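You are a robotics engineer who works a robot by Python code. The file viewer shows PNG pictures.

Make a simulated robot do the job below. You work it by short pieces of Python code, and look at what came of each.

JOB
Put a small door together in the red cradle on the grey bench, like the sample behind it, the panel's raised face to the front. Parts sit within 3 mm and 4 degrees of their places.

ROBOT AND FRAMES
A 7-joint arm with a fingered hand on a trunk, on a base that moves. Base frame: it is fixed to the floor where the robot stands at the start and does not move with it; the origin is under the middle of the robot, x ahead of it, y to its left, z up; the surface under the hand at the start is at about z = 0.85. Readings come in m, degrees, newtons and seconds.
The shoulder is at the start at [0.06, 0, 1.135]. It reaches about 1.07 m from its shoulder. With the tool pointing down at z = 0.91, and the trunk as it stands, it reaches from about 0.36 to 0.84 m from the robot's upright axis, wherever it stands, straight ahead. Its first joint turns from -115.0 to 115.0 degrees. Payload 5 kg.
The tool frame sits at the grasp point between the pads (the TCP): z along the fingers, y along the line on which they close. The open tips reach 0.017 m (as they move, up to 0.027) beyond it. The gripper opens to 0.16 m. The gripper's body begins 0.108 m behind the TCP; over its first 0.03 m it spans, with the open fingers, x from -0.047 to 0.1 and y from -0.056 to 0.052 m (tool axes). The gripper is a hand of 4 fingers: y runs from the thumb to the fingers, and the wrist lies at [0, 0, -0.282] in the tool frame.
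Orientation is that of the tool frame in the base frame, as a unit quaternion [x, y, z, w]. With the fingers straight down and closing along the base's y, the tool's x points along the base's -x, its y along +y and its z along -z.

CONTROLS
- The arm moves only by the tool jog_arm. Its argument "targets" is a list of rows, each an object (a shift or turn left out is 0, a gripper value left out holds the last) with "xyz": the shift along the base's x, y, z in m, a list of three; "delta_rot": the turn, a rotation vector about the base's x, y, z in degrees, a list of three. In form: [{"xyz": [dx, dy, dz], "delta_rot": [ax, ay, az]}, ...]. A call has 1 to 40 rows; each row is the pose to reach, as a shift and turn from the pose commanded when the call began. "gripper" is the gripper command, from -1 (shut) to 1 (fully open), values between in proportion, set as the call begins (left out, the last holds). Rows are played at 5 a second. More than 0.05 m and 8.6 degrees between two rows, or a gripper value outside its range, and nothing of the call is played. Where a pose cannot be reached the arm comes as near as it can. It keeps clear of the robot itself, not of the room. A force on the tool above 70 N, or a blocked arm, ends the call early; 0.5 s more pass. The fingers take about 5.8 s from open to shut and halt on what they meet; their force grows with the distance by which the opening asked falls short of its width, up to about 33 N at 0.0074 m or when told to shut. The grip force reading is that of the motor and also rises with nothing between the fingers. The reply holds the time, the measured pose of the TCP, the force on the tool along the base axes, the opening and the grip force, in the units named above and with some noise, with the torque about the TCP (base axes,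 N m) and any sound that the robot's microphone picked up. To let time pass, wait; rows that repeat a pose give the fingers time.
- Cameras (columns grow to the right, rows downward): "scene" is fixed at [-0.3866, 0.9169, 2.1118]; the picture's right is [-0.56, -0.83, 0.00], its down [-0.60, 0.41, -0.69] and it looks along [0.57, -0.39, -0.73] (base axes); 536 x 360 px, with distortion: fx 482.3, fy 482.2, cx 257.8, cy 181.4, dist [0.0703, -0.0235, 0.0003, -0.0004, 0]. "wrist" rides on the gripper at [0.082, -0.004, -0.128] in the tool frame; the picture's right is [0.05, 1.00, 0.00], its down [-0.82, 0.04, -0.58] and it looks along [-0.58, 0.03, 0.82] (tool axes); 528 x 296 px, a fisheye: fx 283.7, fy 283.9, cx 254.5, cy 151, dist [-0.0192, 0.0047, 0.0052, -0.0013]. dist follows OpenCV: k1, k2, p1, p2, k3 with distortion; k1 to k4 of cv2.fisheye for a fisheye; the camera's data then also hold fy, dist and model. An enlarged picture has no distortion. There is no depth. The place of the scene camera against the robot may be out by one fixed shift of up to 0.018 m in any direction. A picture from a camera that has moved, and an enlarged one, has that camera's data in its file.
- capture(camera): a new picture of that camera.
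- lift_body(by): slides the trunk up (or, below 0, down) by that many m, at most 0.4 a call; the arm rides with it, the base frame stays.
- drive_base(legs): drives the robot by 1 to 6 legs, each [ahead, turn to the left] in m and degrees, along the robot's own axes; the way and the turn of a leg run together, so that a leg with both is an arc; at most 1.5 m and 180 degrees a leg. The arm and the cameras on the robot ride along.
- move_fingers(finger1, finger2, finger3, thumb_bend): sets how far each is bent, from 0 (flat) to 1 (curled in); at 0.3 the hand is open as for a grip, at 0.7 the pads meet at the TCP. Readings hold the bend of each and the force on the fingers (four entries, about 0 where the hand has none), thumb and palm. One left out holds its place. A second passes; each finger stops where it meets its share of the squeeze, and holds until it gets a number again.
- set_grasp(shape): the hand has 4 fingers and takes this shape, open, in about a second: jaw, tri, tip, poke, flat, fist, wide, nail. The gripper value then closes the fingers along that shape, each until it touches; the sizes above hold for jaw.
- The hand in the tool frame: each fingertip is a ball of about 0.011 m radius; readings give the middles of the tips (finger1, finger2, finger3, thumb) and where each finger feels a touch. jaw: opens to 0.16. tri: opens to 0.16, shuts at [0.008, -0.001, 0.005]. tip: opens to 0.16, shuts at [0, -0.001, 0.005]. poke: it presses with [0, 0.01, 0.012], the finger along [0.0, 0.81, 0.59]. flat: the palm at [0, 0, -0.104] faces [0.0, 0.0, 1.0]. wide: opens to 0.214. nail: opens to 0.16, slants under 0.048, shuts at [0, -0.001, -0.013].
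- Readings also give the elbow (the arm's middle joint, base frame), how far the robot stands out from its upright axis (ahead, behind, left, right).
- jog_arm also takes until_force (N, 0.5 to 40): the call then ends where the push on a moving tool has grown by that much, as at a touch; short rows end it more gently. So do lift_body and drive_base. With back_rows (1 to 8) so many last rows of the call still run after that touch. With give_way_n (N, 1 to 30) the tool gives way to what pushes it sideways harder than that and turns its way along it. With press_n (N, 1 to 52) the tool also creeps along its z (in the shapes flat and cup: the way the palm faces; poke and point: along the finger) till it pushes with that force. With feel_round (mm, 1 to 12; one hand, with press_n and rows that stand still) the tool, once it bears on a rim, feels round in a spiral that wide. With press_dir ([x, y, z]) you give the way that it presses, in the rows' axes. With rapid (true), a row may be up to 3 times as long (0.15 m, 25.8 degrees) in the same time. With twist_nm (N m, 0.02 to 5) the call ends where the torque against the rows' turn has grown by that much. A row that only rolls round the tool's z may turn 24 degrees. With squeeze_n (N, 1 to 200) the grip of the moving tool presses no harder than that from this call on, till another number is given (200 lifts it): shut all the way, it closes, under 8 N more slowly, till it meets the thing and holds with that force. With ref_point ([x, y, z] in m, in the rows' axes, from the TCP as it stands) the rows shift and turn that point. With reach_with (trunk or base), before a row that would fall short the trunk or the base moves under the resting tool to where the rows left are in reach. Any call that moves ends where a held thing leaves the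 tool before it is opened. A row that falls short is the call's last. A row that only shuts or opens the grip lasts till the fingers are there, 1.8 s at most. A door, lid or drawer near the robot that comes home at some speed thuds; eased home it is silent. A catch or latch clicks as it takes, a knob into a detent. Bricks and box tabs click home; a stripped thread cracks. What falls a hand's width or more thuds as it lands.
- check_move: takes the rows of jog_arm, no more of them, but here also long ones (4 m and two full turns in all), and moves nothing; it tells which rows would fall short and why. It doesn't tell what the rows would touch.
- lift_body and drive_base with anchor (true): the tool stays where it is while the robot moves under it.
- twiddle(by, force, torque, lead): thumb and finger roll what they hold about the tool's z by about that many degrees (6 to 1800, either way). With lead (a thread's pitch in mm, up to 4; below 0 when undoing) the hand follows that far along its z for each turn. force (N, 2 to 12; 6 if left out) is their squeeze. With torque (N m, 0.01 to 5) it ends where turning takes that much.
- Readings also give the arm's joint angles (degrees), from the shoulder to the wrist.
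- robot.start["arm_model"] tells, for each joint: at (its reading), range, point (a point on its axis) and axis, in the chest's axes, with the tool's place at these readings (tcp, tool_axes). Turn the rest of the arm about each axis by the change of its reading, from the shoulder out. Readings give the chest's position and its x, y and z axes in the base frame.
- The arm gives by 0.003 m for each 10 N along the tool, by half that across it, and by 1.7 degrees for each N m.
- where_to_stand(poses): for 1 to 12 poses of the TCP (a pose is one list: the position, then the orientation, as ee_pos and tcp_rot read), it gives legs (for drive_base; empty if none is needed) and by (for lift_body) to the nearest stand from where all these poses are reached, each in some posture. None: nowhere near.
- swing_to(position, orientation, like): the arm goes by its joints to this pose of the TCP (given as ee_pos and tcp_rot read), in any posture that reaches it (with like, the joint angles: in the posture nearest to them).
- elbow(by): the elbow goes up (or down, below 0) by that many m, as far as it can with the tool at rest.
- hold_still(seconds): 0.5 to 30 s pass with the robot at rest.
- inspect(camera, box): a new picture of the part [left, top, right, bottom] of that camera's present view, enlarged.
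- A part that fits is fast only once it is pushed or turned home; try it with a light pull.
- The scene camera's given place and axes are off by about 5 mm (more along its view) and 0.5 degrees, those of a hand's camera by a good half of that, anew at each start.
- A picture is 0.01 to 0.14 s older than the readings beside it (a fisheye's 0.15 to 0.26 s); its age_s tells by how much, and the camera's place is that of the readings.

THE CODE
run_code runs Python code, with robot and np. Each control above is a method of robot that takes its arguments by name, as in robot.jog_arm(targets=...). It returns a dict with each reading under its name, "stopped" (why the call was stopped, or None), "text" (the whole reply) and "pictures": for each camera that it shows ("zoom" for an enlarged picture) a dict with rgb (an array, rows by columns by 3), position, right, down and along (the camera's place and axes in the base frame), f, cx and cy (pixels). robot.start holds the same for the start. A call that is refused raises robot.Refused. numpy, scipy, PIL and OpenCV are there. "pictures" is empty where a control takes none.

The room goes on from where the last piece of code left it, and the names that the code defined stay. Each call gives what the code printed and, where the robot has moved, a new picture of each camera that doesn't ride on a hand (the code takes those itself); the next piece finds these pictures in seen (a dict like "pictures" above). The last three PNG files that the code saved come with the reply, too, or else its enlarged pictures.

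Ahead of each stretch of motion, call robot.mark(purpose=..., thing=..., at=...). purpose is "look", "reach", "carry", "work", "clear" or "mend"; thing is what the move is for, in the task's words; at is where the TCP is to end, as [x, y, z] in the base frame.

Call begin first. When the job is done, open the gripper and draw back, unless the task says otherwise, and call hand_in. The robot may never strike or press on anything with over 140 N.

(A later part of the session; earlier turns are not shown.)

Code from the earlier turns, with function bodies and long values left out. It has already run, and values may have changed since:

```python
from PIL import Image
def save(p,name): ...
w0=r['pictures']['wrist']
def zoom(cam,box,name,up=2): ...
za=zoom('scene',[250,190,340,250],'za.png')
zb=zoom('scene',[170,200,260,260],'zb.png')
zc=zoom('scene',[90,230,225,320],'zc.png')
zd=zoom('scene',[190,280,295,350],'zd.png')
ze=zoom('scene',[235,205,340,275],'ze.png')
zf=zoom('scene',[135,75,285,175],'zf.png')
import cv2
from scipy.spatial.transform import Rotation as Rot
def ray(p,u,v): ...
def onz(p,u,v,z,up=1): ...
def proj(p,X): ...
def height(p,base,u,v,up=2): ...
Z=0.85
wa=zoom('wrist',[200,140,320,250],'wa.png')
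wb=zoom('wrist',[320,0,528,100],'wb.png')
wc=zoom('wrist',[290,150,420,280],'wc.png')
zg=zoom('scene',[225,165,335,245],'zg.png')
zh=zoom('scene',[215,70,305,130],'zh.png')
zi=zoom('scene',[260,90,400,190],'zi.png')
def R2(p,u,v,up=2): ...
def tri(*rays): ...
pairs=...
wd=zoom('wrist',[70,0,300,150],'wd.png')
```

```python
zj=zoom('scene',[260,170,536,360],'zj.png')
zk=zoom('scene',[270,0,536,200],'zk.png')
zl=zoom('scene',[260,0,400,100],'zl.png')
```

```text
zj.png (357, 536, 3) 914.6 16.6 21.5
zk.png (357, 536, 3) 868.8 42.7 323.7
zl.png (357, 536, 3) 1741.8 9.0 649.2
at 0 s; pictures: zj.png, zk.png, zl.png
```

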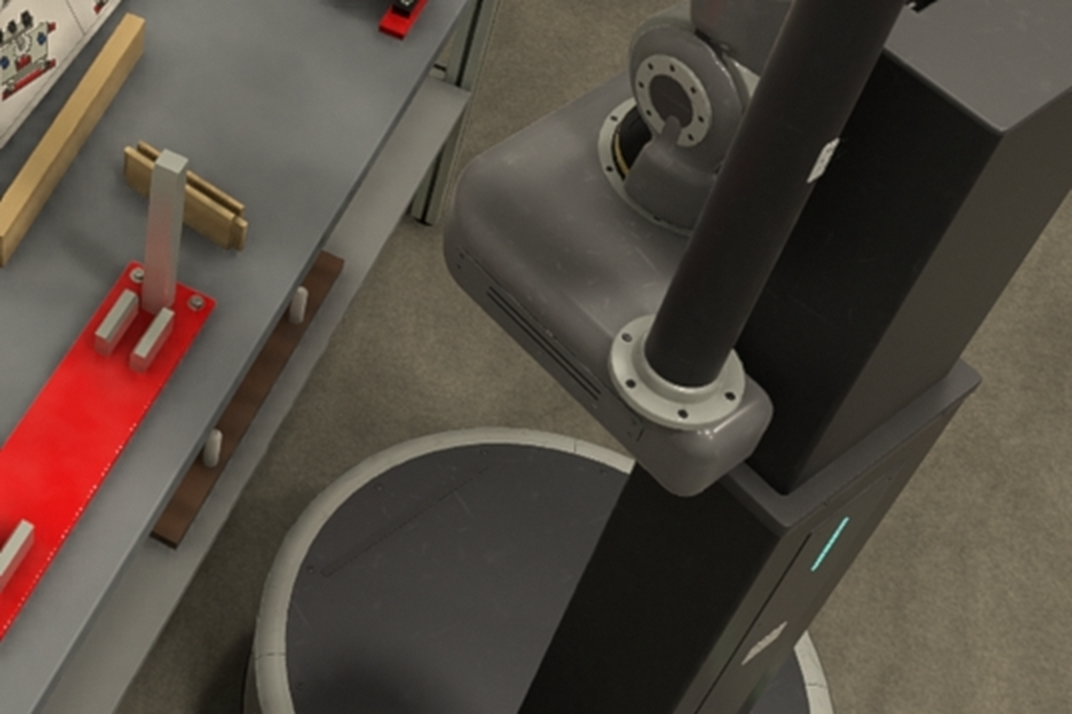

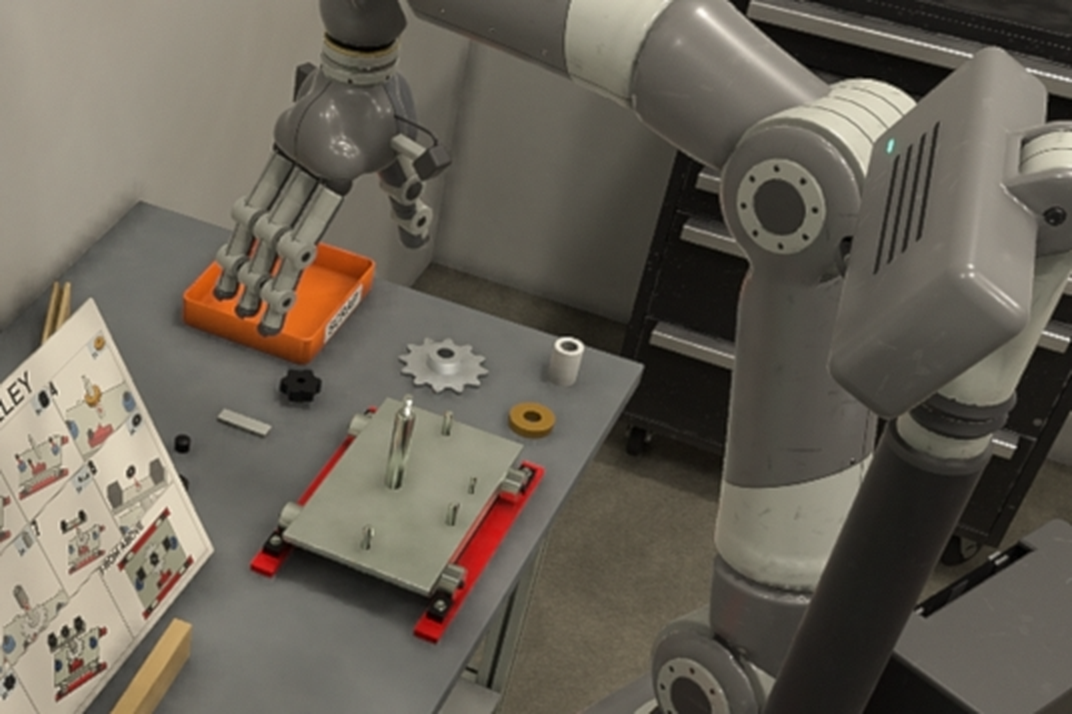

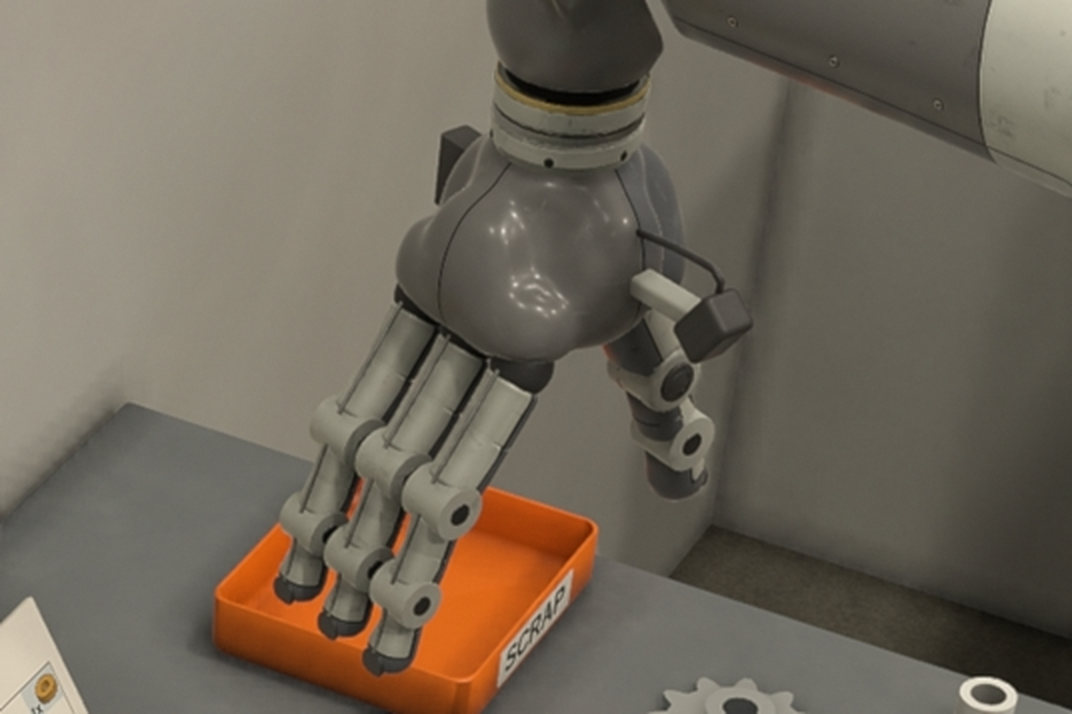

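```python
from scipy.optimize import least_squares
pairs.update({'plate1':((zi,714,540),(wd,678,79)),'plate2':((zi,891,252),(wd,143,371)),'plate3':((zi,622,156),(wd,383,692)),'plate4':((zi,415,429),(wd,848,493)),
'cardBR':((zi,277,459),(wd,931,587)),'knob':((zi,451,122),(wd,504,834)),'ring':((zi,910,193),(wd,63,485)),'redc':((zi,934,297),(wd,116,322)),'redd':((zi,350,488),(wd,907,509)),'rede':((zi,676,618),(wd,741,62))})
CAL={'scene':np.zeros(6),'wrist':np.zeros(6)}
def camof(p): return 'scene' if abs(p['position'][2]-2.1118)<1e-3 else 'wrist'
def corr(p,c=None):
    c=CAL[camof(p)] if c is None else c
    M=np.stack([p['right'],p['down'],p['along']],1)
    U,_,Vt=np.linalg.svd(M); M=U@Vt
    q=dict(p); q['position']=np.array(p['position'])+M@c[:3]
    M2=M@Rot.from_rotvec(c[3:]).as_matrix(); q['right'],q['down'],q['along']=M2.T
    return q
def up2(u,v,up=2): return np.array([(u+.5)/up-.5,(v+.5)/up-.5])
names=list(pairs)
X0=np.array([tri(R2(*pairs[k][0]),R2(*pairs[k][1]))[0] for k in names])
Rt=Rot.from_quat(robot.start['tcp_rot']).as_matrix(); P0=np.array([0.5325,0.0327,1.2443])
tips=[(P0+Rt@np.array(t),uv) for t,uv in zip([[.03,.09,.0074],[0,.09,.0074],[-.03,.09,.0074],[0,-.0918,.0043]],[(391,648),(345,611),(300,576),(676,470)])]
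def res(x):
    cs,cw=x[:6],x[6:12];X=x[12:].reshape(-1,3);r=[]
    for k,P in zip(names,X):
        for (p,u,v),c in zip(pairs[k],(cs,cw)): r+=list((proj(corr(p,c),P)[0]-up2(u,v))/0.8)
    for P,uv in tips: r+=list((proj(corr(zl,cs),P)[0]-up2(*uv))/2.5)
    r+=list(cs[:3]/0.01)+list(cs[3:]/np.radians(.4))+list(cw[:3]/0.0025)+list(cw[3:]/np.radians(.25))
    return np.array(r)
s=least_squares(res,np.r_[np.zeros(12),X0.ravel()],loss='soft_l1')
CAL['scene']=s.x[:6];CAL['wrist']=s.x[6:12]
print(s.x[:3],np.degrees(s.x[3:6]),s.x[6:9],np.degrees(s.x[9:12]),s.cost, res(s.x)[-20:-12])
a=np.radians(25.2); N=np.array([np.cos(a),np.sin(a),0]);T=np.array([-np.sin(a),np.cos(a),0]);ZZ=np.array([0,0,1.])
def nt(P): return np.array([P@N,P@T,P[2]])
for k,P in zip(names,s.x[12:].reshape(-1,3)): print(k,P,nt(P))
leg=onz(corr(zj),430,224,0,2);print('leg',leg,nt(leg),height(corr(zj),leg,468,92))
for z in (.2,.25,.3,.35,.4,.45): print(z,[nt(onz(corr(zj),*q,z,2)) for q in [(468,92),(115,714)]],[np.linalg.norm(onz(corr(zj),*q,z,2)[:2]).round(3) for q in [(255,650),(300,520),(400,445),(500,427),(630,457),(825,680)]])
```

```text
[0.0019 0.009  0.002 ] [-0.2471  0.1391 -0.0297] [ 0.     -0.0013  0.0003] [ 0.0381  0.0365 -0.0077] 12.504818247279008 [-0.1614  0.036   0.1734  0.3102  0.5121  0.3483 -0.2958 -0.1767]
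cardTR [0.756  0.1297 1.1162] [ 0.7393 -0.2046  1.1162]
cardTL [0.58   0.5127 1.1178] [0.7431 0.2169 1.1178]
cardBL [0.4427 0.4507 0.8581] [0.5925 0.2193 0.8581]
toprail near top -x [0.3801 0.4219 0.8972] [0.5235 0.2199 0.8972]
toprail near top +x [0.3961 0.4311 0.8976] [0.5419 0.2215 0.8976]
toprail far top +x [0.5302 0.1847 0.8965] [ 0.5584 -0.0586  0.8965]
toprail far top -x [0.5135 0.1769 0.8969] [ 0.5399 -0.0586  0.8969]
farrail end back [ 1.0611 -0.029   0.8958] [ 0.9477 -0.478   0.8958]
farrail end front [ 1.0521 -0.0397  0.8955] [ 0.935  -0.4839  0.8955]
cradle corner [0.3204 0.3323 0.8614] [0.4314 0.1642 0.8614]
bolt [0.3047 0.3368 0.8668] [0.4191 0.175  0.8668]
sample TR front [0.8697 0.2309 1.0903] [ 0.8852 -0.1614  1.0903]
sample TR back [0.8864 0.2388 1.0912] [ 0.9037 -0.1613  1.0912]
stand [0.422  0.6253 0.8579] [0.6481 0.3861 0.8579]
blackcap [ 0.7731 -0.0051  0.8642] [ 0.6973 -0.3338  0.8642]
plate1 [ 0.421  -0.0443  0.897 ] [ 0.3621 -0.2193  0.897 ]
plate2 [ 0.5299 -0.2767  0.897 ] [ 0.3616 -0.476   0.897 ]
plate3 [ 0.6719 -0.2082  0.8991] [ 0.5193 -0.4744  0.8991]
plate4 [0.5639 0.0239 0.8971] [ 0.5204 -0.2185  0.8971]
cardBR [0.6184 0.0681 0.8565] [ 0.5885 -0.2017  0.8565]
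knob [ 0.7708 -0.1705  0.8748] [ 0.6249 -0.4824  0.8748]
ring [ 0.5884 -0.3568  0.8617] [ 0.3805 -0.5733  0.8617]
redc [ 0.5167 -0.3052  0.8606] [ 0.3376 -0.4962  0.8606]
redd [0.5786 0.0523 0.8593] [ 0.5458 -0.199   0.8593]
rede [ 0.4124 -0.0248  0.8601] [ 0.3626 -0.198   0.8601]
leg [ 0.6262 -0.4704  0.    ] [ 0.3664 -0.6922  0.    ] [ 0.6226 -0.473   0.2884]
0.2 [array([ 0.3778, -0.7754,  0.2   ]), array([0.3729, 0.2522, 0.2   ])] [np.float64(0.298), np.float64(0.305), np.float64(0.316), np.float64(0.324), np.float64(0.329), np.float64(0.317)]
0.25 [array([ 0.3688, -0.7288,  0.25  ]), array([0.3641, 0.2717, 0.25  ])] [np.float64(0.302), np.float64(0.295), np.float64(0.292), np.float64(0.293), np.float64(0.294), np.float64(0.295)]
0.3 [array([ 0.3599, -0.6822,  0.3   ]), array([0.3552, 0.2913, 0.3   ])] [np.float64(0.308), np.float64(0.286), np.float64(0.27), np.float64(0.263), np.float64(0.259), np.float64(0.274)]
0.35 [array([ 0.3509, -0.6357,  0.35  ]), array([0.3464, 0.3109, 0.35  ])] [np.float64(0.315), np.float64(0.281), np.float64(0.25), np.float64(0.233), np.float64(0.225), np.float64(0.256)]
0.4 [array([ 0.3419, -0.5891,  0.4   ]), array([0.3376, 0.3305, 0.4   ])] [np.float64(0.324), np.float64(0.278), np.float64(0.232), np.float64(0.205), np.float64(0.19), np.float64(0.24)]
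0.45 [array([ 0.333 , -0.5426,  0.45  ]), array([0.3287, 0.35  , 0.45  ])] [np.float64(0.335), np.float64(0.278), np.float64(0.218), np.float64(0.179), np.float64(0.155), np.float64(0.228)]
at 0 s; pictures: none, as the robot has not moved
```

```python
zm=zoom('scene',[325,180,415,240],'zm.png')
zn=zoom('scene',[145,115,235,175],'zn.png')
zo=zoom('scene',[275,280,395,360],'zo.png')
```

```text
zm.png (357, 536, 3) 2880.9 -398.8 8.2
zn.png (357, 536, 3) 2873.0 670.4 395.1
zo.png (357, 536, 3) 2171.0 -76.8 -439.8
at 0 s; pictures: zm.png, zn.png, zo.png
```

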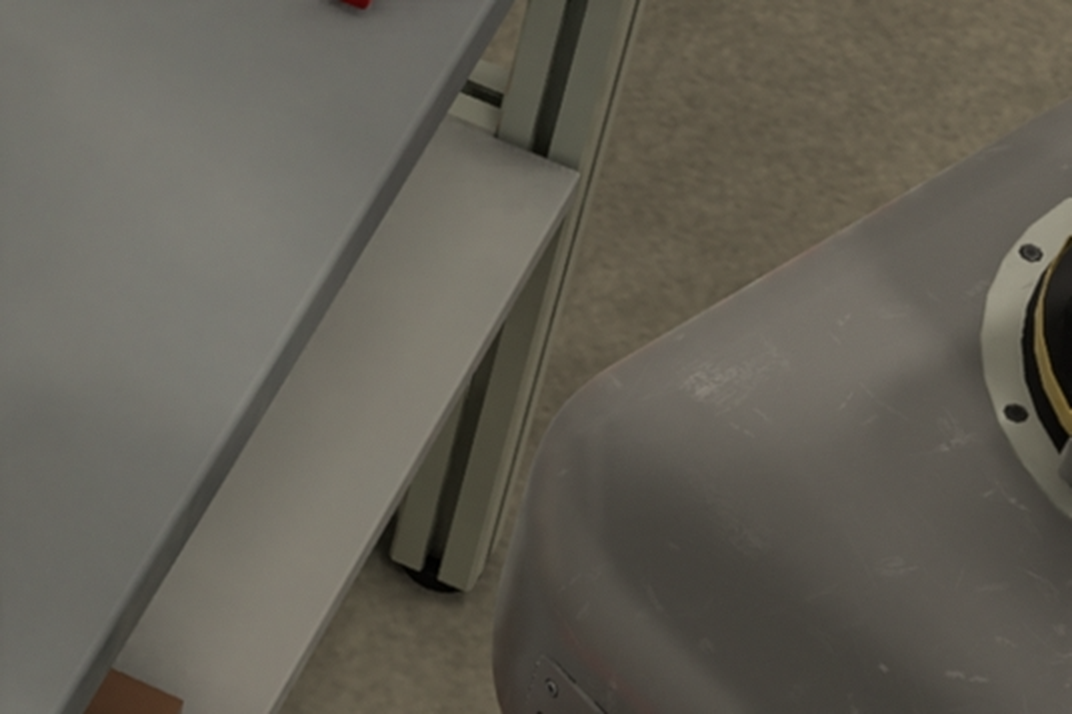

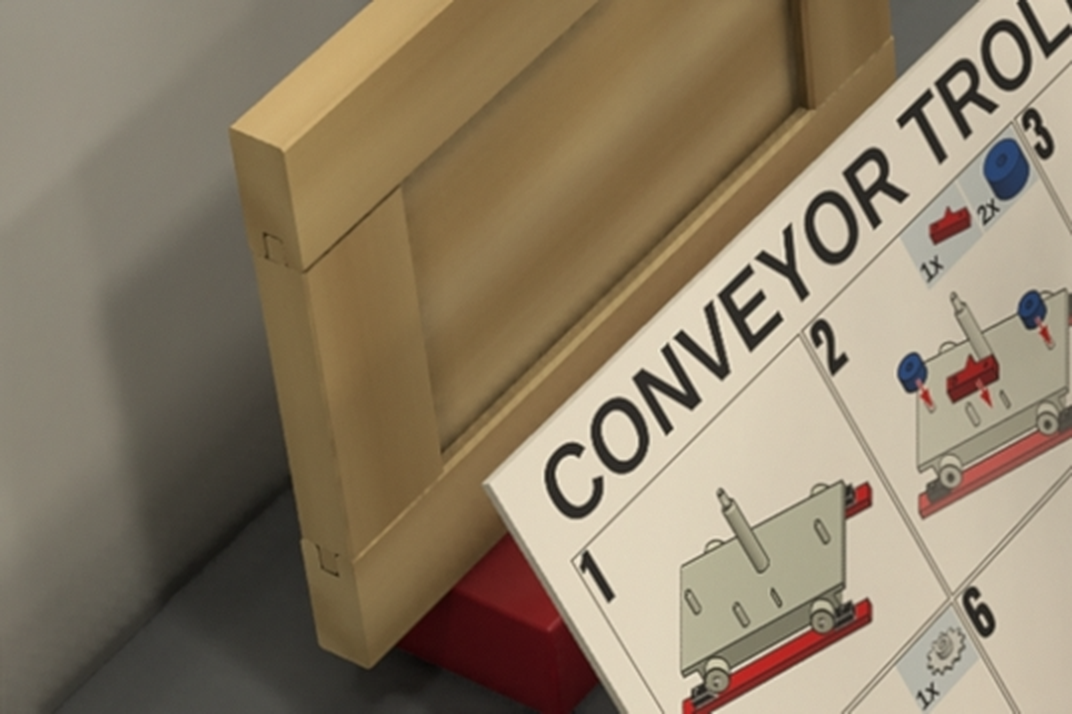

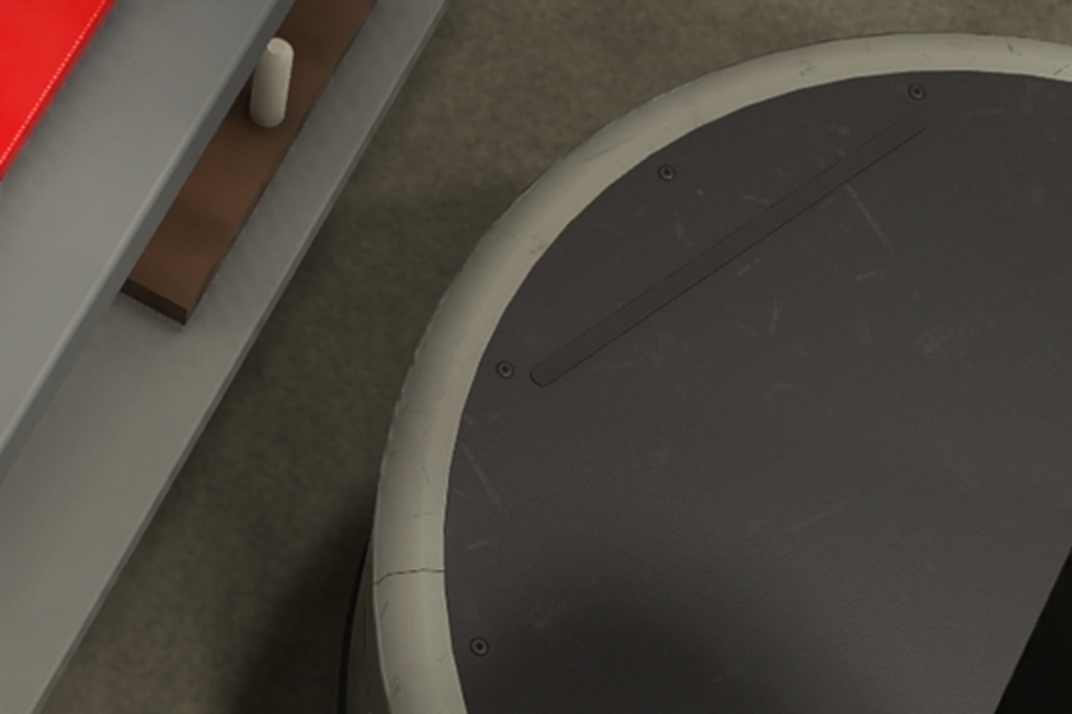

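```python
ZT=0.851
def oz(p,u,v,z): return nt(onz(corr(p),u,v,z,2))
def B(n,t,z): return n*N+t*T+z*ZZ
print('far rail bottom',oz(wa,161,714,ZT),oz(wa,797,223,ZT),'top',oz(wa,147,824,ZT+.045),oz(wa,815,319,ZT+.045),oz(wa,190,850,ZT+.045))
print('wall',oz(wa,0,866,ZT),oz(wa,930,618,ZT))
print('stileA',[oz(za,*q,ZT) for q in [(386,338),(708,549),(746,552)]],[oz(za,*q,ZT+.045) for q in [(392,245),(718,452),(432,203),(758,408)]])
print('stileB',[oz(zb,*q,ZT) for q in [(333,345),(640,551),(683,553)]],[oz(zb,*q,ZT+.045) for q in [(321,246),(632,452),(364,204),(678,408)]])
print('card base',oz(zb,167,95,ZT),oz(zb,731,373,ZT))
print('lever',oz(zb,135,386,ZT+.012),oz(zb,623,668,ZT+.012),'cube',oz(zb,486,533,ZT+.045),oz(zb,594,594,ZT+.045),oz(zb,18,267,ZT+.045),oz(zb,118,323,ZT+.045))
print('edge',oz(zd,1072,165,ZT),oz(zd,735,714,ZT),oz(zi,752,714,ZT))
print('cradle',[oz(zd,*q,.861) for q in [(316,516),(566,660),(443,510),(508,547),(547,490),(558,469),(595,490),(692,341)]],[oz(ze,*q,.861) for q in [(498,347),(726,455),(525,472),(400,588),(433,603),(494,636),(528,651)]])
print('stand',[oz(zc,*q,.857) for q in [(254,628),(386,705),(765,247)]], 'panel top',[oz(zc,*q,.992) for q in [(266,458),(652,25)]])
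print('chest',[onz(corr(zj),*q,1.02,2) for q in [(678,372),(460,190),(680,470)]])
AM=robot.start['arm_model']; AP=np.array(AM['point']);AA=np.array(AM['axis']);AA/=np.linalg.norm(AA,axis=1)[:,None];Q0=np.array(AM['at']);RG=np.array(AM['range'])
def fk(q,cp,cR):
    Rm=np.eye(3);t=np.zeros(3);pts=[]
    for i in range(7):
        pts.append(Rm@AP[i]+t)
        Ri=Rot.from_rotvec(AA[i]*np.radians(q[i]-Q0[i])).as_matrix()
        t=t+Rm@(AP[i]-Ri@AP[i]);Rm=Rm@Ri
    return cp+cR@(Rm@np.array(AM['tcp'])+t),cR@Rm@np.array(AM['tool_axes']).T,cp+np.array(pts)@cR.T
def ik(P,Rm,q0,cp,cR,w=2e-5):
    def f(q):
        p,r,_=fk(q,cp,cR); return np.r_[p-P,0.3*Rot.from_matrix(r@Rm.T).as_rotvec(),w*(q-q0)]
    s=least_squares(f,np.clip(q0,RG[:,0]+.1,RG[:,1]-.1),bounds=(RG[:,0],RG[:,1]),x_scale=10)
    return s.x,np.linalg.norm(s.fun[:6])
def Rz(d): return Rot.from_euler('z',d,degrees=True).as_matrix()
def Rax(ax,d): return Rot.from_rotvec(np.array(ax)/np.linalg.norm(ax)*np.radians(d)).as_matrix()
def down(xdir):
    x=np.array(xdir,float);x/=np.linalg.norm(x);z=-ZZ;return np.stack([x,np.cross(z,x),z],1)
```

```text
far rail bottom [ 0.9324 -0.4853  0.851 ] [ 0.8185 -0.2309  0.851 ] top [ 0.9317 -0.4842  0.896 ] [ 0.8158 -0.2304  0.896 ] [ 0.9481 -0.4775  0.896 ]
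wall [ 0.9811 -0.572   0.851 ] [ 0.9843 -0.24    0.851 ]
stileA [array([0.4788, 0.0855, 0.851 ]), array([0.3688, 0.1052, 0.851 ]), array([0.3595, 0.1009, 0.851 ])] [array([0.4772, 0.0889, 0.896 ]), array([0.3689, 0.1073, 0.896 ]), array([0.4749, 0.0701, 0.896 ]), array([0.3663, 0.0886, 0.896 ])]
stileB [array([0.694, 0.265, 0.851]), array([0.584 , 0.2795, 0.851 ]), array([0.5738, 0.2742, 0.851 ])] [array([0.6926, 0.2658, 0.896 ]), array([0.5834, 0.2802, 0.896 ]), array([0.6911, 0.2481, 0.896 ]), array([0.5809, 0.2622, 0.896 ])]
card base [0.7866 0.2162 0.851 ] [0.5953 0.2174 0.851 ]
lever [0.7255 0.3106 0.863 ] [0.5622 0.3194 0.863 ] cube [0.6014 0.3208 0.896 ] [0.567  0.3224 0.896 ] [0.7579 0.3129 0.896 ] [0.7236 0.3144 0.896 ]
edge [0.3092 0.3197 0.851 ] [0.3101 0.5084 0.851 ] [ 0.3065 -0.1656  0.851 ]
cradle [array([0.432 , 0.5222, 0.861 ]), array([0.3534, 0.5223, 0.861 ]), array([0.4037, 0.5034, 0.861 ]), array([0.3831, 0.5034, 0.861 ]), array([0.3828, 0.4843, 0.861 ]), array([0.3834, 0.4776, 0.861 ]), array([0.3717, 0.4777, 0.861 ]), array([0.3716, 0.4267, 0.861 ])] [array([0.4315, 0.164 , 0.861 ]), array([0.3521, 0.1642, 0.861 ]), array([0.4019, 0.2011, 0.861 ]), array([0.4141, 0.2572, 0.861 ]), array([0.4031, 0.2568, 0.861 ]), array([0.3819, 0.2577, 0.861 ]), array([0.3707, 0.2571, 0.861 ])]
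stand [array([0.709 , 0.6095, 0.857 ]), array([0.649 , 0.6085, 0.857 ]), array([0.6487, 0.3856, 0.857 ])] panel top [array([0.6743, 0.6026, 0.992 ]), array([0.6742, 0.3956, 0.992 ])]
chest [array([-0.0606,  0.1482,  1.02  ]), array([0.144 , 0.1618, 1.02  ]), array([-0.1145,  0.2056,  1.02  ])]
at 0 s; pictures: none, as the robot has not moved
```

```python
def ntd(n,t): v=n*N+t*T; return v/np.linalg.norm(v)
dR=ntd(-0.412,0.911); cRail=B(0.883,-0.354,0.851)
dA=ntd(0.110,-0.019); cA=B(0.422,0.088,0.851)
dB=ntd(0.110,-0.0143); cB=B(0.637,0.264,0.851)
def lean(Rm,d,deg): return Rax(np.cross(ZZ,d),deg)@Rm   # wrist leans toward d
nR=np.cross(ZZ,dR)
keys={
'rail':(cRail+dR*0.045+ZZ*0.03,lean(lean(down(dR),dR,4),nR,12)),
'cradle hi':(B(0.392,0.388,1.11),down(T)),
'cradle':(B(0.392,0.388,0.89),down(T)),
'A away x+':(cA+ZZ*.03,lean(down(dA),dA,40)),
'A away x-':(cA+ZZ*.03,lean(down(-dA),dA,40)),
'B near x+':(cB+ZZ*.03,lean(down(dB),-dB,40)),
'B near x-':(cB+ZZ*.03,lean(down(-dB),-dB,40)),
'L camup':(B(0.392,0.455,0.98),lean(down(T),-T,50)),
'L camlow':(B(0.392,0.455,0.98),lean(down(-T),-T,50)),
'R camup':(B(0.392,0.23,0.98),lean(down(-T),T,50)),
'R camlow':(B(0.392,0.23,0.98),lean(down(T),T,50)),
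'panel+':(B(0.677,0.499,0.98),down(T)),
'panel hi+':(B(0.677,0.499,1.06),down(T)),
'panel-':(B(0.677,0.499,0.98),down(-T)),
'panel over':(B(0.392,0.343,1.18),down(T)),
'top':(B(0.541,0.081,0.885),down(T))}
for hd in (0,25,45):
    cp=np.array([0.035,0,1.135]);cR=Rz(hd);print('heading',hd)
    for k,(P,Rm) in keys.items():
        q0=Q0.copy(); q0[0]=hd-np.degrees(np.arctan2(P[1],P[0]))
        best=None
        for j7 in (-120,0,120):
            q0[6]=j7;q,e=ik(P,Rm,q0,cp,cR); c=e*1e4+np.linalg.norm((q-q0)[:6])
            if best is None or c<best[0]: best=(c,q,e)
        print(' ',k,best[1].round(0),round(best[2],4),nt(fk(best[1],cp,cR)[2][5]))
rs=[robot.capture(camera='wrist') for i in range(5)];print([r.get('ee_pos') for r in rs],rs[0].keys())
```

```text
heading 0
  rail [ -3.  72.   5.  34. -20.  75. -67.] 0.0 [ 0.803  -0.3191  1.1559]
  cradle hi [-74.  16.   7.  95. -25.  82.  33.] 0.0 [0.3919 0.3881 1.3917]
  cradle [-77.  32.   3. 107. -15.  48.  44.] 0.0 [0.3919 0.3881 1.1717]
  A away x+ [-22.  41.  18. 107. -20.  83.  87.] 0.0 [0.6005 0.0573 1.0967]
  A away x- [ -34.   40.    3.  107.  -12.   84. -101.] 0.0 [0.6004 0.0571 1.0968]
  B near x+ [ -57.   38.   12.  113. -103.   40. -151.] 0.0 [0.4575 0.2874 1.0968]
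  B near x- [ -52.   39.   17.  113. -106.   44.   28.] 0.0 [0.4574 0.2873 1.0968]
  L camup [-78.  22. -12. 128.  91.  46. -60.] 0.0 [0.392  0.2393 1.1611]
  L camlow [-79.  22. -12. 128.  91.  46. 120.] 0.0 [0.3921 0.2392 1.161 ]
  R camup [ -76.   39.    9.   97.  -64.  112. -145.] 0.0 [0.3921 0.4457 1.1611]
  R camlow [-81.  38.   2.  97. -60. 110.  34.] 0.0 [0.3919 0.4458 1.161 ]
  panel+ [-67.  75.   4.  12. -40. 111.   7.] 0.0193 [0.6575 0.4814 1.2592]
  panel hi+ [-67.  69.   4.  12. -43. 117.   4.] 0.0314 [0.6456 0.4705 1.3351]
  panel- [ -66.   75.   16.   12.  -52.  111. -172.] 0.0193 [0.6576 0.4812 1.2592]
  panel over [-69.   9.   9.  94. -29.  92.  25.] 0.0 [0.3919 0.3431 1.4617]
  top [-30.  27.  12. 118. -20.  42.  12.] 0.0 [0.5409 0.0811 1.1667]
heading 25
  rail [ 24.  73.   6.  30. -21.  77. -70.] 0.0 [ 0.803  -0.3191  1.1559]
  cradle hi [-47.  13.   7.  99. -25.  80.  32.] 0.0 [0.3919 0.3881 1.3917]
  cradle [-51.  30.   3. 112. -14.  45.  43.] 0.0 [0.3919 0.3881 1.1717]
  A away x+ [  5.  40.  17. 109. -21.  82.  85.] 0.0 [0.6005 0.0573 1.0967]
  A away x- [  -7.   39.    2.  109.  -13.   83. -103.] 0.0 [0.6004 0.0571 1.0968]
  B near x+ [ -29.   36.   13.  117. -107.   40. -148.] 0.0 [0.4575 0.2874 1.0968]
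  B near x- [ -23.   37.   19.  117. -110.   44.   31.] 0.0 [0.4574 0.2873 1.0968]
  L camup [-52.  20. -13. 131.  90.  47. -63.] 0.0 [0.392  0.2392 1.1611]
  L camlow [-52.  20. -13. 131.  90.  47. 117.] 0.0 [0.3921 0.2392 1.161 ]
  R camup [ -49.   36.   10.  102.  -63.  108. -142.] 0.0 [0.3921 0.4457 1.1611]
  R camlow [-55.  36.   3. 102. -60. 107.  36.] 0.0 [0.3919 0.4458 1.161 ]
  panel+ [-41.  75.   3.  12. -40. 114.   4.] 0.004 [0.6728 0.4955 1.2612]
  panel hi+ [-41.  69.   3.  12. -43. 120.   1.] 0.0164 [0.6604 0.4845 1.3384]
  panel- [ -37.   75.   37.   14.  -74.  114. -172.] 0.0042 [0.6728 0.4953 1.2612]
  panel over [-42.   6.   9.  98. -28.  91.  24.] 0.0 [0.3919 0.3431 1.4617]
  top [ -2.  26.  12. 120. -19.  41.   9.] 0.0 [0.5409 0.0811 1.1667]
heading 45
  rail [ 46.  82.  14.  13. -34.  88. -74.] 0.0011 [ 0.8017 -0.3185  1.1557]
  cradle hi [-26.  11.   7. 102. -24.  79.  30.] 0.0 [0.3919 0.3881 1.3917]
  cradle [-30.  28.   3. 114. -13.  44.  42.] 0.0 [0.3919 0.3881 1.1717]
  A away x+ [ 27.  40.  16. 109. -22.  83.  83.] 0.0 [0.6005 0.0573 1.0967]
  A away x- [  15.   39.    2.  109.  -15.   84. -105.] 0.0 [0.6004 0.0571 1.0968]
  B near x+ [  -6.   35.   13.  119. -110.   39. -146.] 0.0 [0.4575 0.2874 1.0968]
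  B near x- [   0.   37.   21.  119. -113.   44.   32.] 0.0 [0.4574 0.2873 1.0968]
  L camup [-30.  19. -13. 133.  88.  49. -64.] 0.0 [0.392  0.2392 1.1611]
  L camlow [-29.  19. -13. 133.  88.  49. 116.] 0.0 [0.3921 0.2392 1.161 ]
  R camup [ -28.   34.   10.  105.  -63.  106. -142.] 0.0 [0.3921 0.4457 1.1611]
  R camlow [-33.  34.   3. 105. -60. 104.  37.] 0.0 [0.3919 0.4459 1.161 ]
  panel+ [-19.  68.   4.  25. -37. 105.   8.] 0.0001 [0.6769 0.499  1.2617]
  panel hi+ [-20.  69.   2.  12. -43. 122.  -2.] 0.0087 [0.6679 0.4915 1.34  ]
  panel- [ -18.   68.    9.   25.  -42.  106. -172.] 0.0001 [0.677  0.4989 1.2617]
  panel over [-21.   4.   8. 100. -27.  91.  22.] 0.0 [0.3919 0.3431 1.4617]
  top [ 20.  26.  11. 120. -19.  41.   6.] 0.0 [0.5409 0.0811 1.1667]
[None, None, None, None, None] dict_keys(['stopped', 'text', 'taken', 'pictures'])
at 0 s; pictures: none, as the robot has not moved
```

```python
from scipy.interpolate import PchipInterpolator
from scipy.spatial.transform import RotationSpline, Slerp
S={'r':robot.start}
def upd(r,show=True):
    S['r']=r; S['P']=np.array(r['ee_pos']); S['R']=Rot.from_quat(r['tcp_rot']).as_matrix()
    if show: print('t',r['time_s'],'stop',r['stopped'],'nt',nt(S['P']),'F',nt(np.array(r['ft_force'])).round(1),'M',nt(np.array(r['moment'])).round(2),'gap',r['finger_gap'],'gf',r['gripper_force'],'ff',r['finger forces'],'q',r['joint angles'])
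    return r
def rows_of(poses,P0=None,R0=None):
    P0=S['P'] if P0 is None else P0; R0=S['R'] if R0 is None else R0
    return [{'xyz':[float(v) for v in P-P0],'delta_rot':[float(v) for v in np.degrees(Rot.from_matrix(Rm@R0.T).as_rotvec())]} for P,Rm in poses]
def path(wps,step=0.035,rstep=6.5,ease=True):
    wps=[(S['P'],S['R'])]+list(wps)
    Ps=np.array([w[0] for w in wps]);Rs=Rot.from_matrix(np.array([w[1] for w in wps]))
    d=[max(np.linalg.norm(Ps[i+1]-Ps[i])/step,np.degrees((Rs[i+1]*Rs[i].inv()).magnitude())/rstep,1e-3) for i in range(len(wps)-1)]
    u=np.r_[0,np.cumsum(d)];fp=PchipInterpolator(u,Ps);fr=Slerp(u,Rs)
    uu=np.linspace(0,u[-1],600);pp=fp(uu);rr=fr(uu)
    ds=np.maximum(np.linalg.norm(np.diff(pp,axis=0),axis=1)/step,np.degrees((rr[1:]*rr[:-1].inv()).magnitude())/rstep);ss=np.r_[0,np.cumsum(ds)]
    n=int(np.ceil(ss[-1]))+(2 if ease and ss[-1]>2 else 0);n=max(n,1)
    w=np.ones(n)
    if ease and n>=5: w[0]=.5;w[-1]=.3;w[-2]=.65
    sk=np.cumsum(w)/w.sum()*ss[-1];uk=np.clip(np.interp(sk,ss,uu),0,u[-1])
    return [(fp(x),fr(x).as_matrix()) for x in uk]
def go(wps,step=0.035,rstep=6.5,check=False,hold=0,**kw):
    poses=path(wps,step,rstep); poses+= [poses[-1]]*hold; rows=rows_of(poses)
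    if check: print(len(rows),robot.check_move(targets=rows)['text']); return poses
    r=upd(robot.jog_arm(targets=rows,**kw))
    print('  err mm',(nt(S['P']-wps[-1][0])*1000).round(1),'deg',nt(np.degrees(Rot.from_matrix(S['R']@wps[-1][1].T).as_rotvec())).round(2))
    return r
def gv(w): return -1+2*w/0.16
Rrail=lean(lean(down(dR),dR,4),nR,12); Grail=cRail+dR*0.035+ZZ*0.036
robot.mark(purpose='reach',thing='bottom rail of the door',at=list(map(float,Grail)))
r=upd(robot.drive_base(legs=[[0.032,0]])); print(r['text'])
wp=[(B(0.70,-0.345,1.17),lean(down(dR),nR,8)),(B(0.835,-0.345,1.03),Rrail),(Grail+ZZ*0.065-N*0.004,Rrail)]
go(wp+[(Grail,Rrail)],check=True);
```

```text
t 1.1 stop None nt [ 0.5259 -0.2109  1.2425] F [-0.4 -0.2 -0.3] M [0.02 0.05 0.01] gap 0.1599 gf 0.0 ff [0.0, 0.1, 0.0, 0.0, 0.0, 0.1] q [4.4, 5.9, 9.3, 88.5, -33.4, 103.6, -117.6]
time_s: 1.1
ee_pos: [0.5656, 0.0331, 1.2425]
tcp_rot: [0.001, 1.0, -0.001, -0.001]
ft_force: [-0.3, -0.4, -0.3]
moment: [0.0, 0.05, 0.01]
finger_gap: 0.1599
gripper_force: 0.0
shape: jaw
bend: [0.3, 0.3, 0.3, 0.3]
finger forces: [0.0, 0.1, 0.0, 0.0, 0.0, 0.1]
fingertips: [[0.0301, 0.0897, 0.0073], [0.0002, 0.0904, 0.0075], [-0.0291, 0.0899, 0.0075], [0.0002, -0.0916, 0.0043]]
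joint angles: [4.4, 5.9, 9.3, 88.5, -33.4, 103.6, -117.6]
elbow: [0.1717, -0.0003, 1.5172]
trunk travel left (down, up): [-0.744, 0.246]
robot x, y, heading: [0.0307, -0.0011, 0.2]
stands out: [0.596, 0.302, 0.345, 0.345]
chest position: [0.0312, 0.001, 1.1343]
chest axes: [[1.0, 0.0, -0.001], [0.0, 1.0, -0.0001], [0.001, 0.0001, 1.0]]
19 every row is in reach
fingertips at the last pose, as now bent (base frame): [[0.956, 0.166, 0.898], [0.979, 0.146, 0.9], [1.001, 0.127, 0.902], [0.863, 0.01, 0.865]]
at 1 s; pictures: scene
```

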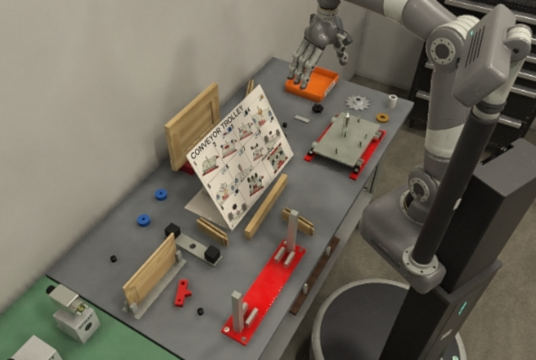

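```python
r=go(wp,step=0.03,gripper=gv(0.048),hold=2); print(r['fingertips'],r['elbow'],r['chest position'])
def cap(name,up=2):
    p=robot.capture(camera='wrist')['pictures']['wrist']; im=Image.fromarray(p['rgb'].astype('uint8')); im.resize((im.width*up,im.height*up),Image.LANCZOS).save(name); return p
def boxedges(c,Rm,lo,hi):
    import itertools
    V={k:c+Rm@np.array([(lo,hi)[k[i]][i] for i in range(3)]) for k in itertools.product((0,1),repeat=3)}
    return [(V[a],V[b]) for a in V for b in V if a<b and sum(x!=y for x,y in zip(a,b))==1]
def overlay(p,edges,name,up=2,col=(0,255,0)):
    im=np.array(Image.fromarray(p['rgb'].astype('uint8')).resize((p['rgb'].shape[1]*up,p['rgb'].shape[0]*up),Image.LANCZOS)); q=corr(p)
    for a,b in edges:
        X=np.linspace(a,b,30); X=X[(X-q['position'])@q['along']>0.01]
        if len(X)<2: continue
        uv=(proj(q,X)+.5)*up-.5
        cv2.polylines(im,[np.round(np.clip(uv,-1e4,1e4)*16).astype(np.int32)],False,col,1,cv2.LINE_AA,4)
    Image.fromarray(im).save(name)
def frame(x): x=x/np.linalg.norm(x); return np.stack([x,np.cross(ZZ,x),ZZ],1)
w1=cap('w1.png'); overlay(w1,boxedges(cRail,frame(dR),[-.14,-.009,0],[.14,.009,.045]),'w1.png')
z=zoom('scene',[190,0,370,120],'s1.png')
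```

```text
t 5.5 stop None nt [ 0.8614 -0.3218  0.9523] F [-0.6  0.3  0.6] M [0.03 0.01 0.  ] gap 0.0493 gf 0.0 ff [0.1, 0.1, 0.1, 0.0, 0.1, 0.1] q [-2.6, 71.7, 3.5, 22.7, -23.4, 88.6, -72.5]
  err mm [-3.2  0.3  0.3] deg [0.04 0.06 0.16]
[[0.0299, 0.0333, 0.0059], [0.0005, 0.0344, 0.0059], [-0.0302, 0.0335, 0.0061], [-0.0003, -0.0375, 0.0043]] [0.4702, 0.018, 1.2178] [0.0309, -0.0003, 1.1357]
s1.png (357, 536, 3) 1441.1 202.0 538.5
at 6 s; pictures: scene, w1.png, s1.png
```

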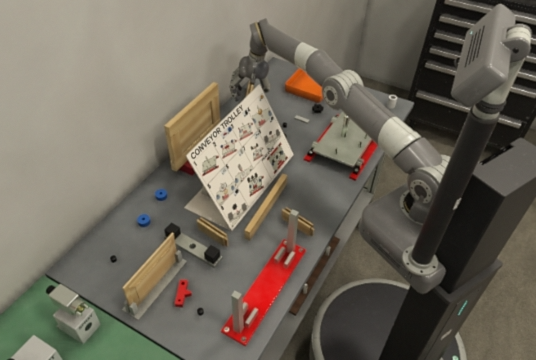

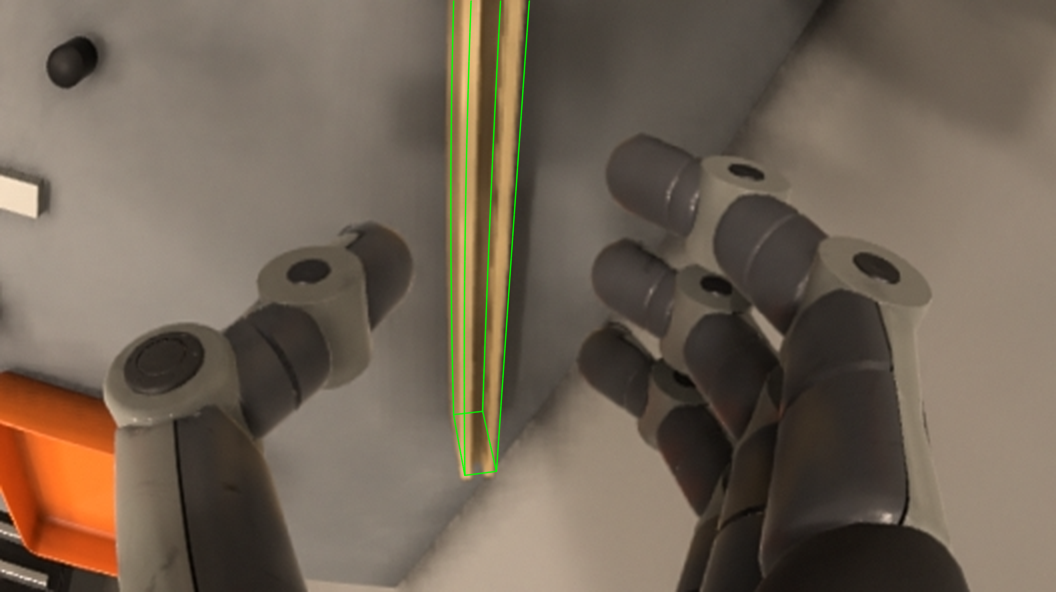

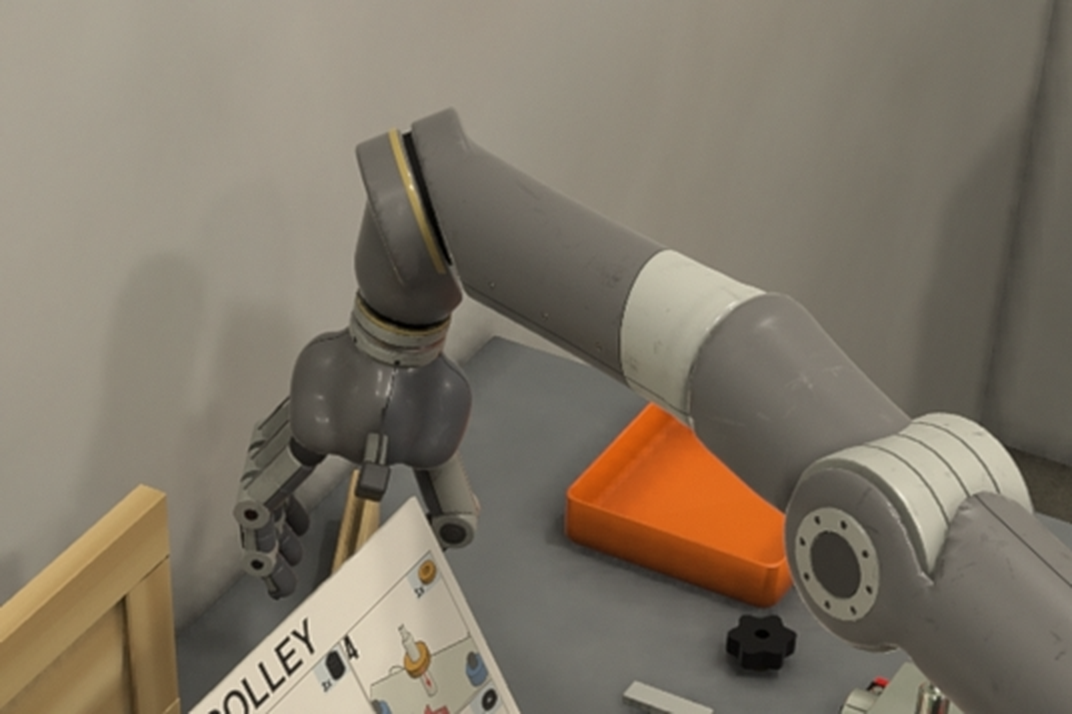

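```python
print([robot.capture(camera='wrist')['pictures']['wrist']['position'] for i in range(4)], S['P']+S['R']@np.array([0.082,-0.004,-0.128]))
r1a=zoom('wrist',[195,170,285,260],'r1a.png')
r1b=zoom('wrist',[200,0,290,90],'r1b.png')
```

```text
[array([0.8295, 0.1123, 1.0713]), array([0.8295, 0.1123, 1.0713]), array([0.8295, 0.1123, 1.0713]), array([0.8295, 0.1123, 1.0713])] [0.8284 0.112  1.0709]
r1a.png (528, 528, 3) 1529.3 348.6 -102.7
r1b.png (528, 528, 3) 1379.7 317.0 829.4
at 6 s; pictures: r1a.png, r1b.png
```

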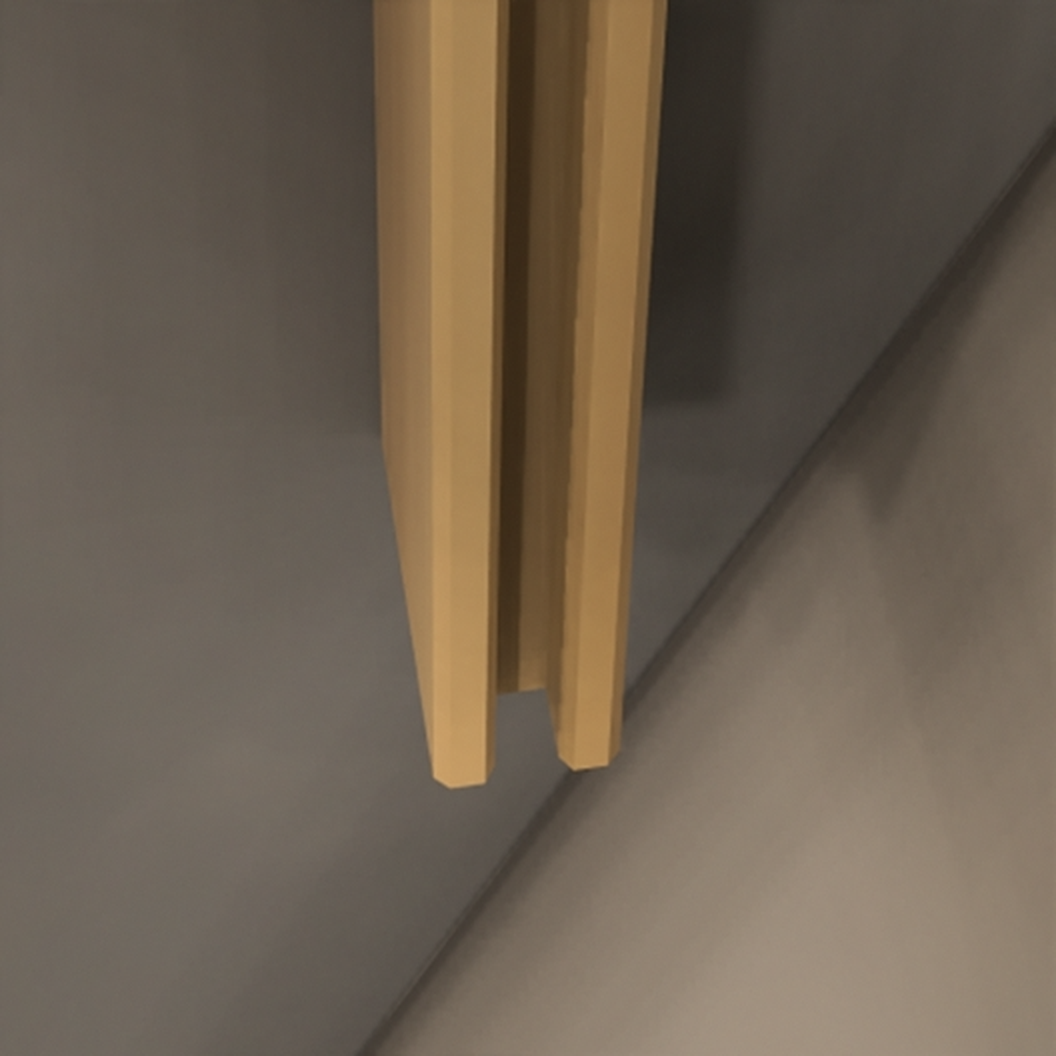

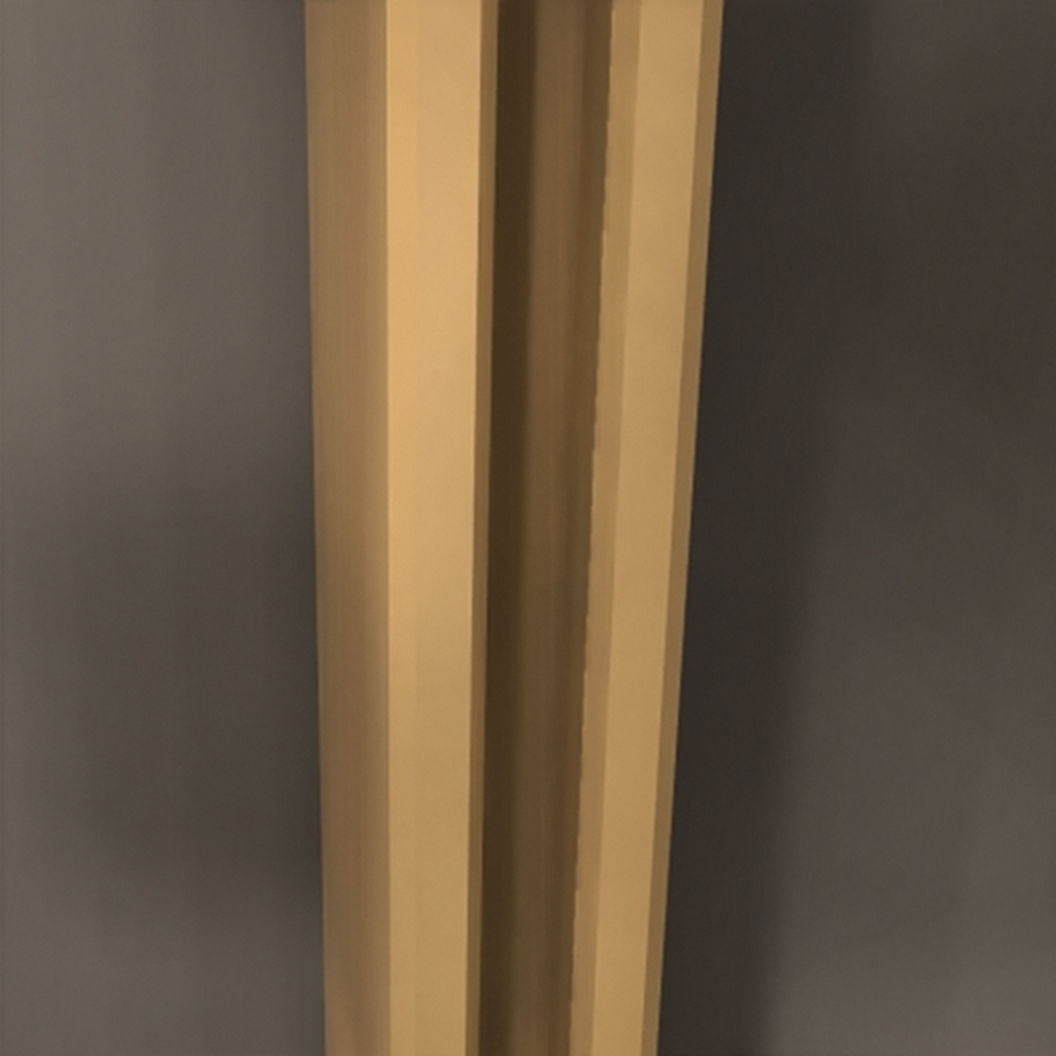

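```python
FR=frame(dR)
def inrail(p,u,v,z): return FR.T@(onz(corr(p),u,v,z,2)-cRail)*1000
for q in [(452,788),(486,783),(576,770),(609,765)]: print(inrail(r1a,*q,.896))
for q in [(434,777),(495,766),(559,757),(620,748)]: print(inrail(r1a,*q,.8945))
print(inrail(r1a,383,452,.851),inrail(r1a,546,688,.886))
for q in [(416,0),(482,0),(640,0),(704,0),(412,1055),(466,1055),(594,1055),(644,1055)]: print(inrail(r1b,*q,.896))
print(inrail(r1b,305,0,.851),inrail(r1b,326,1055,.851))
print(tri(R2(corr(r1a),469,785),R2(corr(wa),160,829),R2(corr(zh),450,118)))
LOG=[]
def logcam(p):
    M=np.stack([p['right'],p['down'],p['along']],1); LOG.append((S['R'].T@(p['position']-S['P']),S['R'].T@M)); print('cam in tool',LOG[-1][0],np.degrees(Rot.from_matrix(LOG[-1][1]).as_rotvec()))
logcam(w1)
print(Rt.T@(w0['position']-np.array(robot.start['ee_pos'])),np.degrees(Rot.from_matrix(Rt.T@np.stack([w0['right'],w0['down'],w0['along']],1)).as_rotvec()))
```

```text
[-145.5996    8.3196   45.    ]
[-145.6143    4.8476   45.    ]
[-145.6957   -4.418    45.    ]
[-145.6837   -7.8413   45.    ]
[-145.5143    9.9436   43.5   ]
[-145.1688    3.7006   43.5   ]
[-145.2589   -2.9044   43.5   ]
[-145.2695   -9.2493   43.5   ]
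[-147.7432    9.6788    0.    ] [-145.5418   -2.9906   35.    ]
[102.9127   9.4181  45.    ]
[103.0059   5.7352  45.    ]
[103.2324  -3.2102  45.    ]
[103.3255  -6.8863  45.    ]
[39.0415  9.3252 45.    ]
[38.8568  5.5117 45.    ]
[38.4124 -3.6631 45.    ]
[38.2362 -7.2998 45.    ]
[95.9802 10.5902  0.    ] [16.1817 10.3228  0.    ]
(array([ 1.0471, -0.0367,  0.9009]), [np.float64(2.1), np.float64(1.2), np.float64(1.6)])
cam in tool [ 0.0814 -0.003  -0.1282] [-28.1895 -26.8241  83.9301]
[ 0.0828 -0.0023 -0.1264] [-28.2286 -26.5847  84.0034]
at 6 s; pictures: none, as the robot has not moved
```

```python
Rrail=lean(lean(down(Rz(0.15)@dR),dR,4),nR,10.5); Grail=cRail+dR*0.032+nR*0.001+ZZ*0.033
ck=robot.check_move(targets=rows_of(path([(Grail,Rrail)],0.02)))['text'];print(ck)
assert 'every row is in reach' in ck
r=go([(Grail,Rrail)],step=0.02)
def grip(g=-1,**kw):
    r=upd(robot.jog_arm(targets=[{'xyz':[0,0,0]}],gripper=g,**kw)); print(r['fingertips']); return r
if np.linalg.norm(r['ft_force'])<4:
    r=grip(); print(r['text'])
w2=cap('w2.png'); logcam(w2); overlay(w2,boxedges(cRail,frame(dR),[-.14,-.0085,0],[.14,.0105,.045]),'w2.png')
r2a=zoom('wrist',[195,205,285,295],'r2a.png')
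r2b=zoom('wrist',[200,0,290,90],'r2b.png')
```

```text
would fall short: row 5, 6 (row 5: the arm is stretched; short by 0.011 m and 0.0 degrees; no clear posture reaches the last pose from here; it does with the base 0.1 m ahead and 0.0 to the left; it does with the tool turned by [1.0, -15.0, -1.0] degrees about the base axes; with reach_with the robot looks for a place from which the rows are in reach)
fingertips at the last pose, as now bent (base frame): [[0.925, 0.122, 0.883], [0.948, 0.103, 0.885], [0.97, 0.083, 0.887], [0.902, 0.049, 0.874]]
Traceback (most recent call last):
  File "code16", line 4, in <module>
    assert 'every row is in reach' in ck
           ^^^^^^^^^^^^^^^^^^^^^^^^^^^^^
AssertionError
at 6 s; pictures: scene
```

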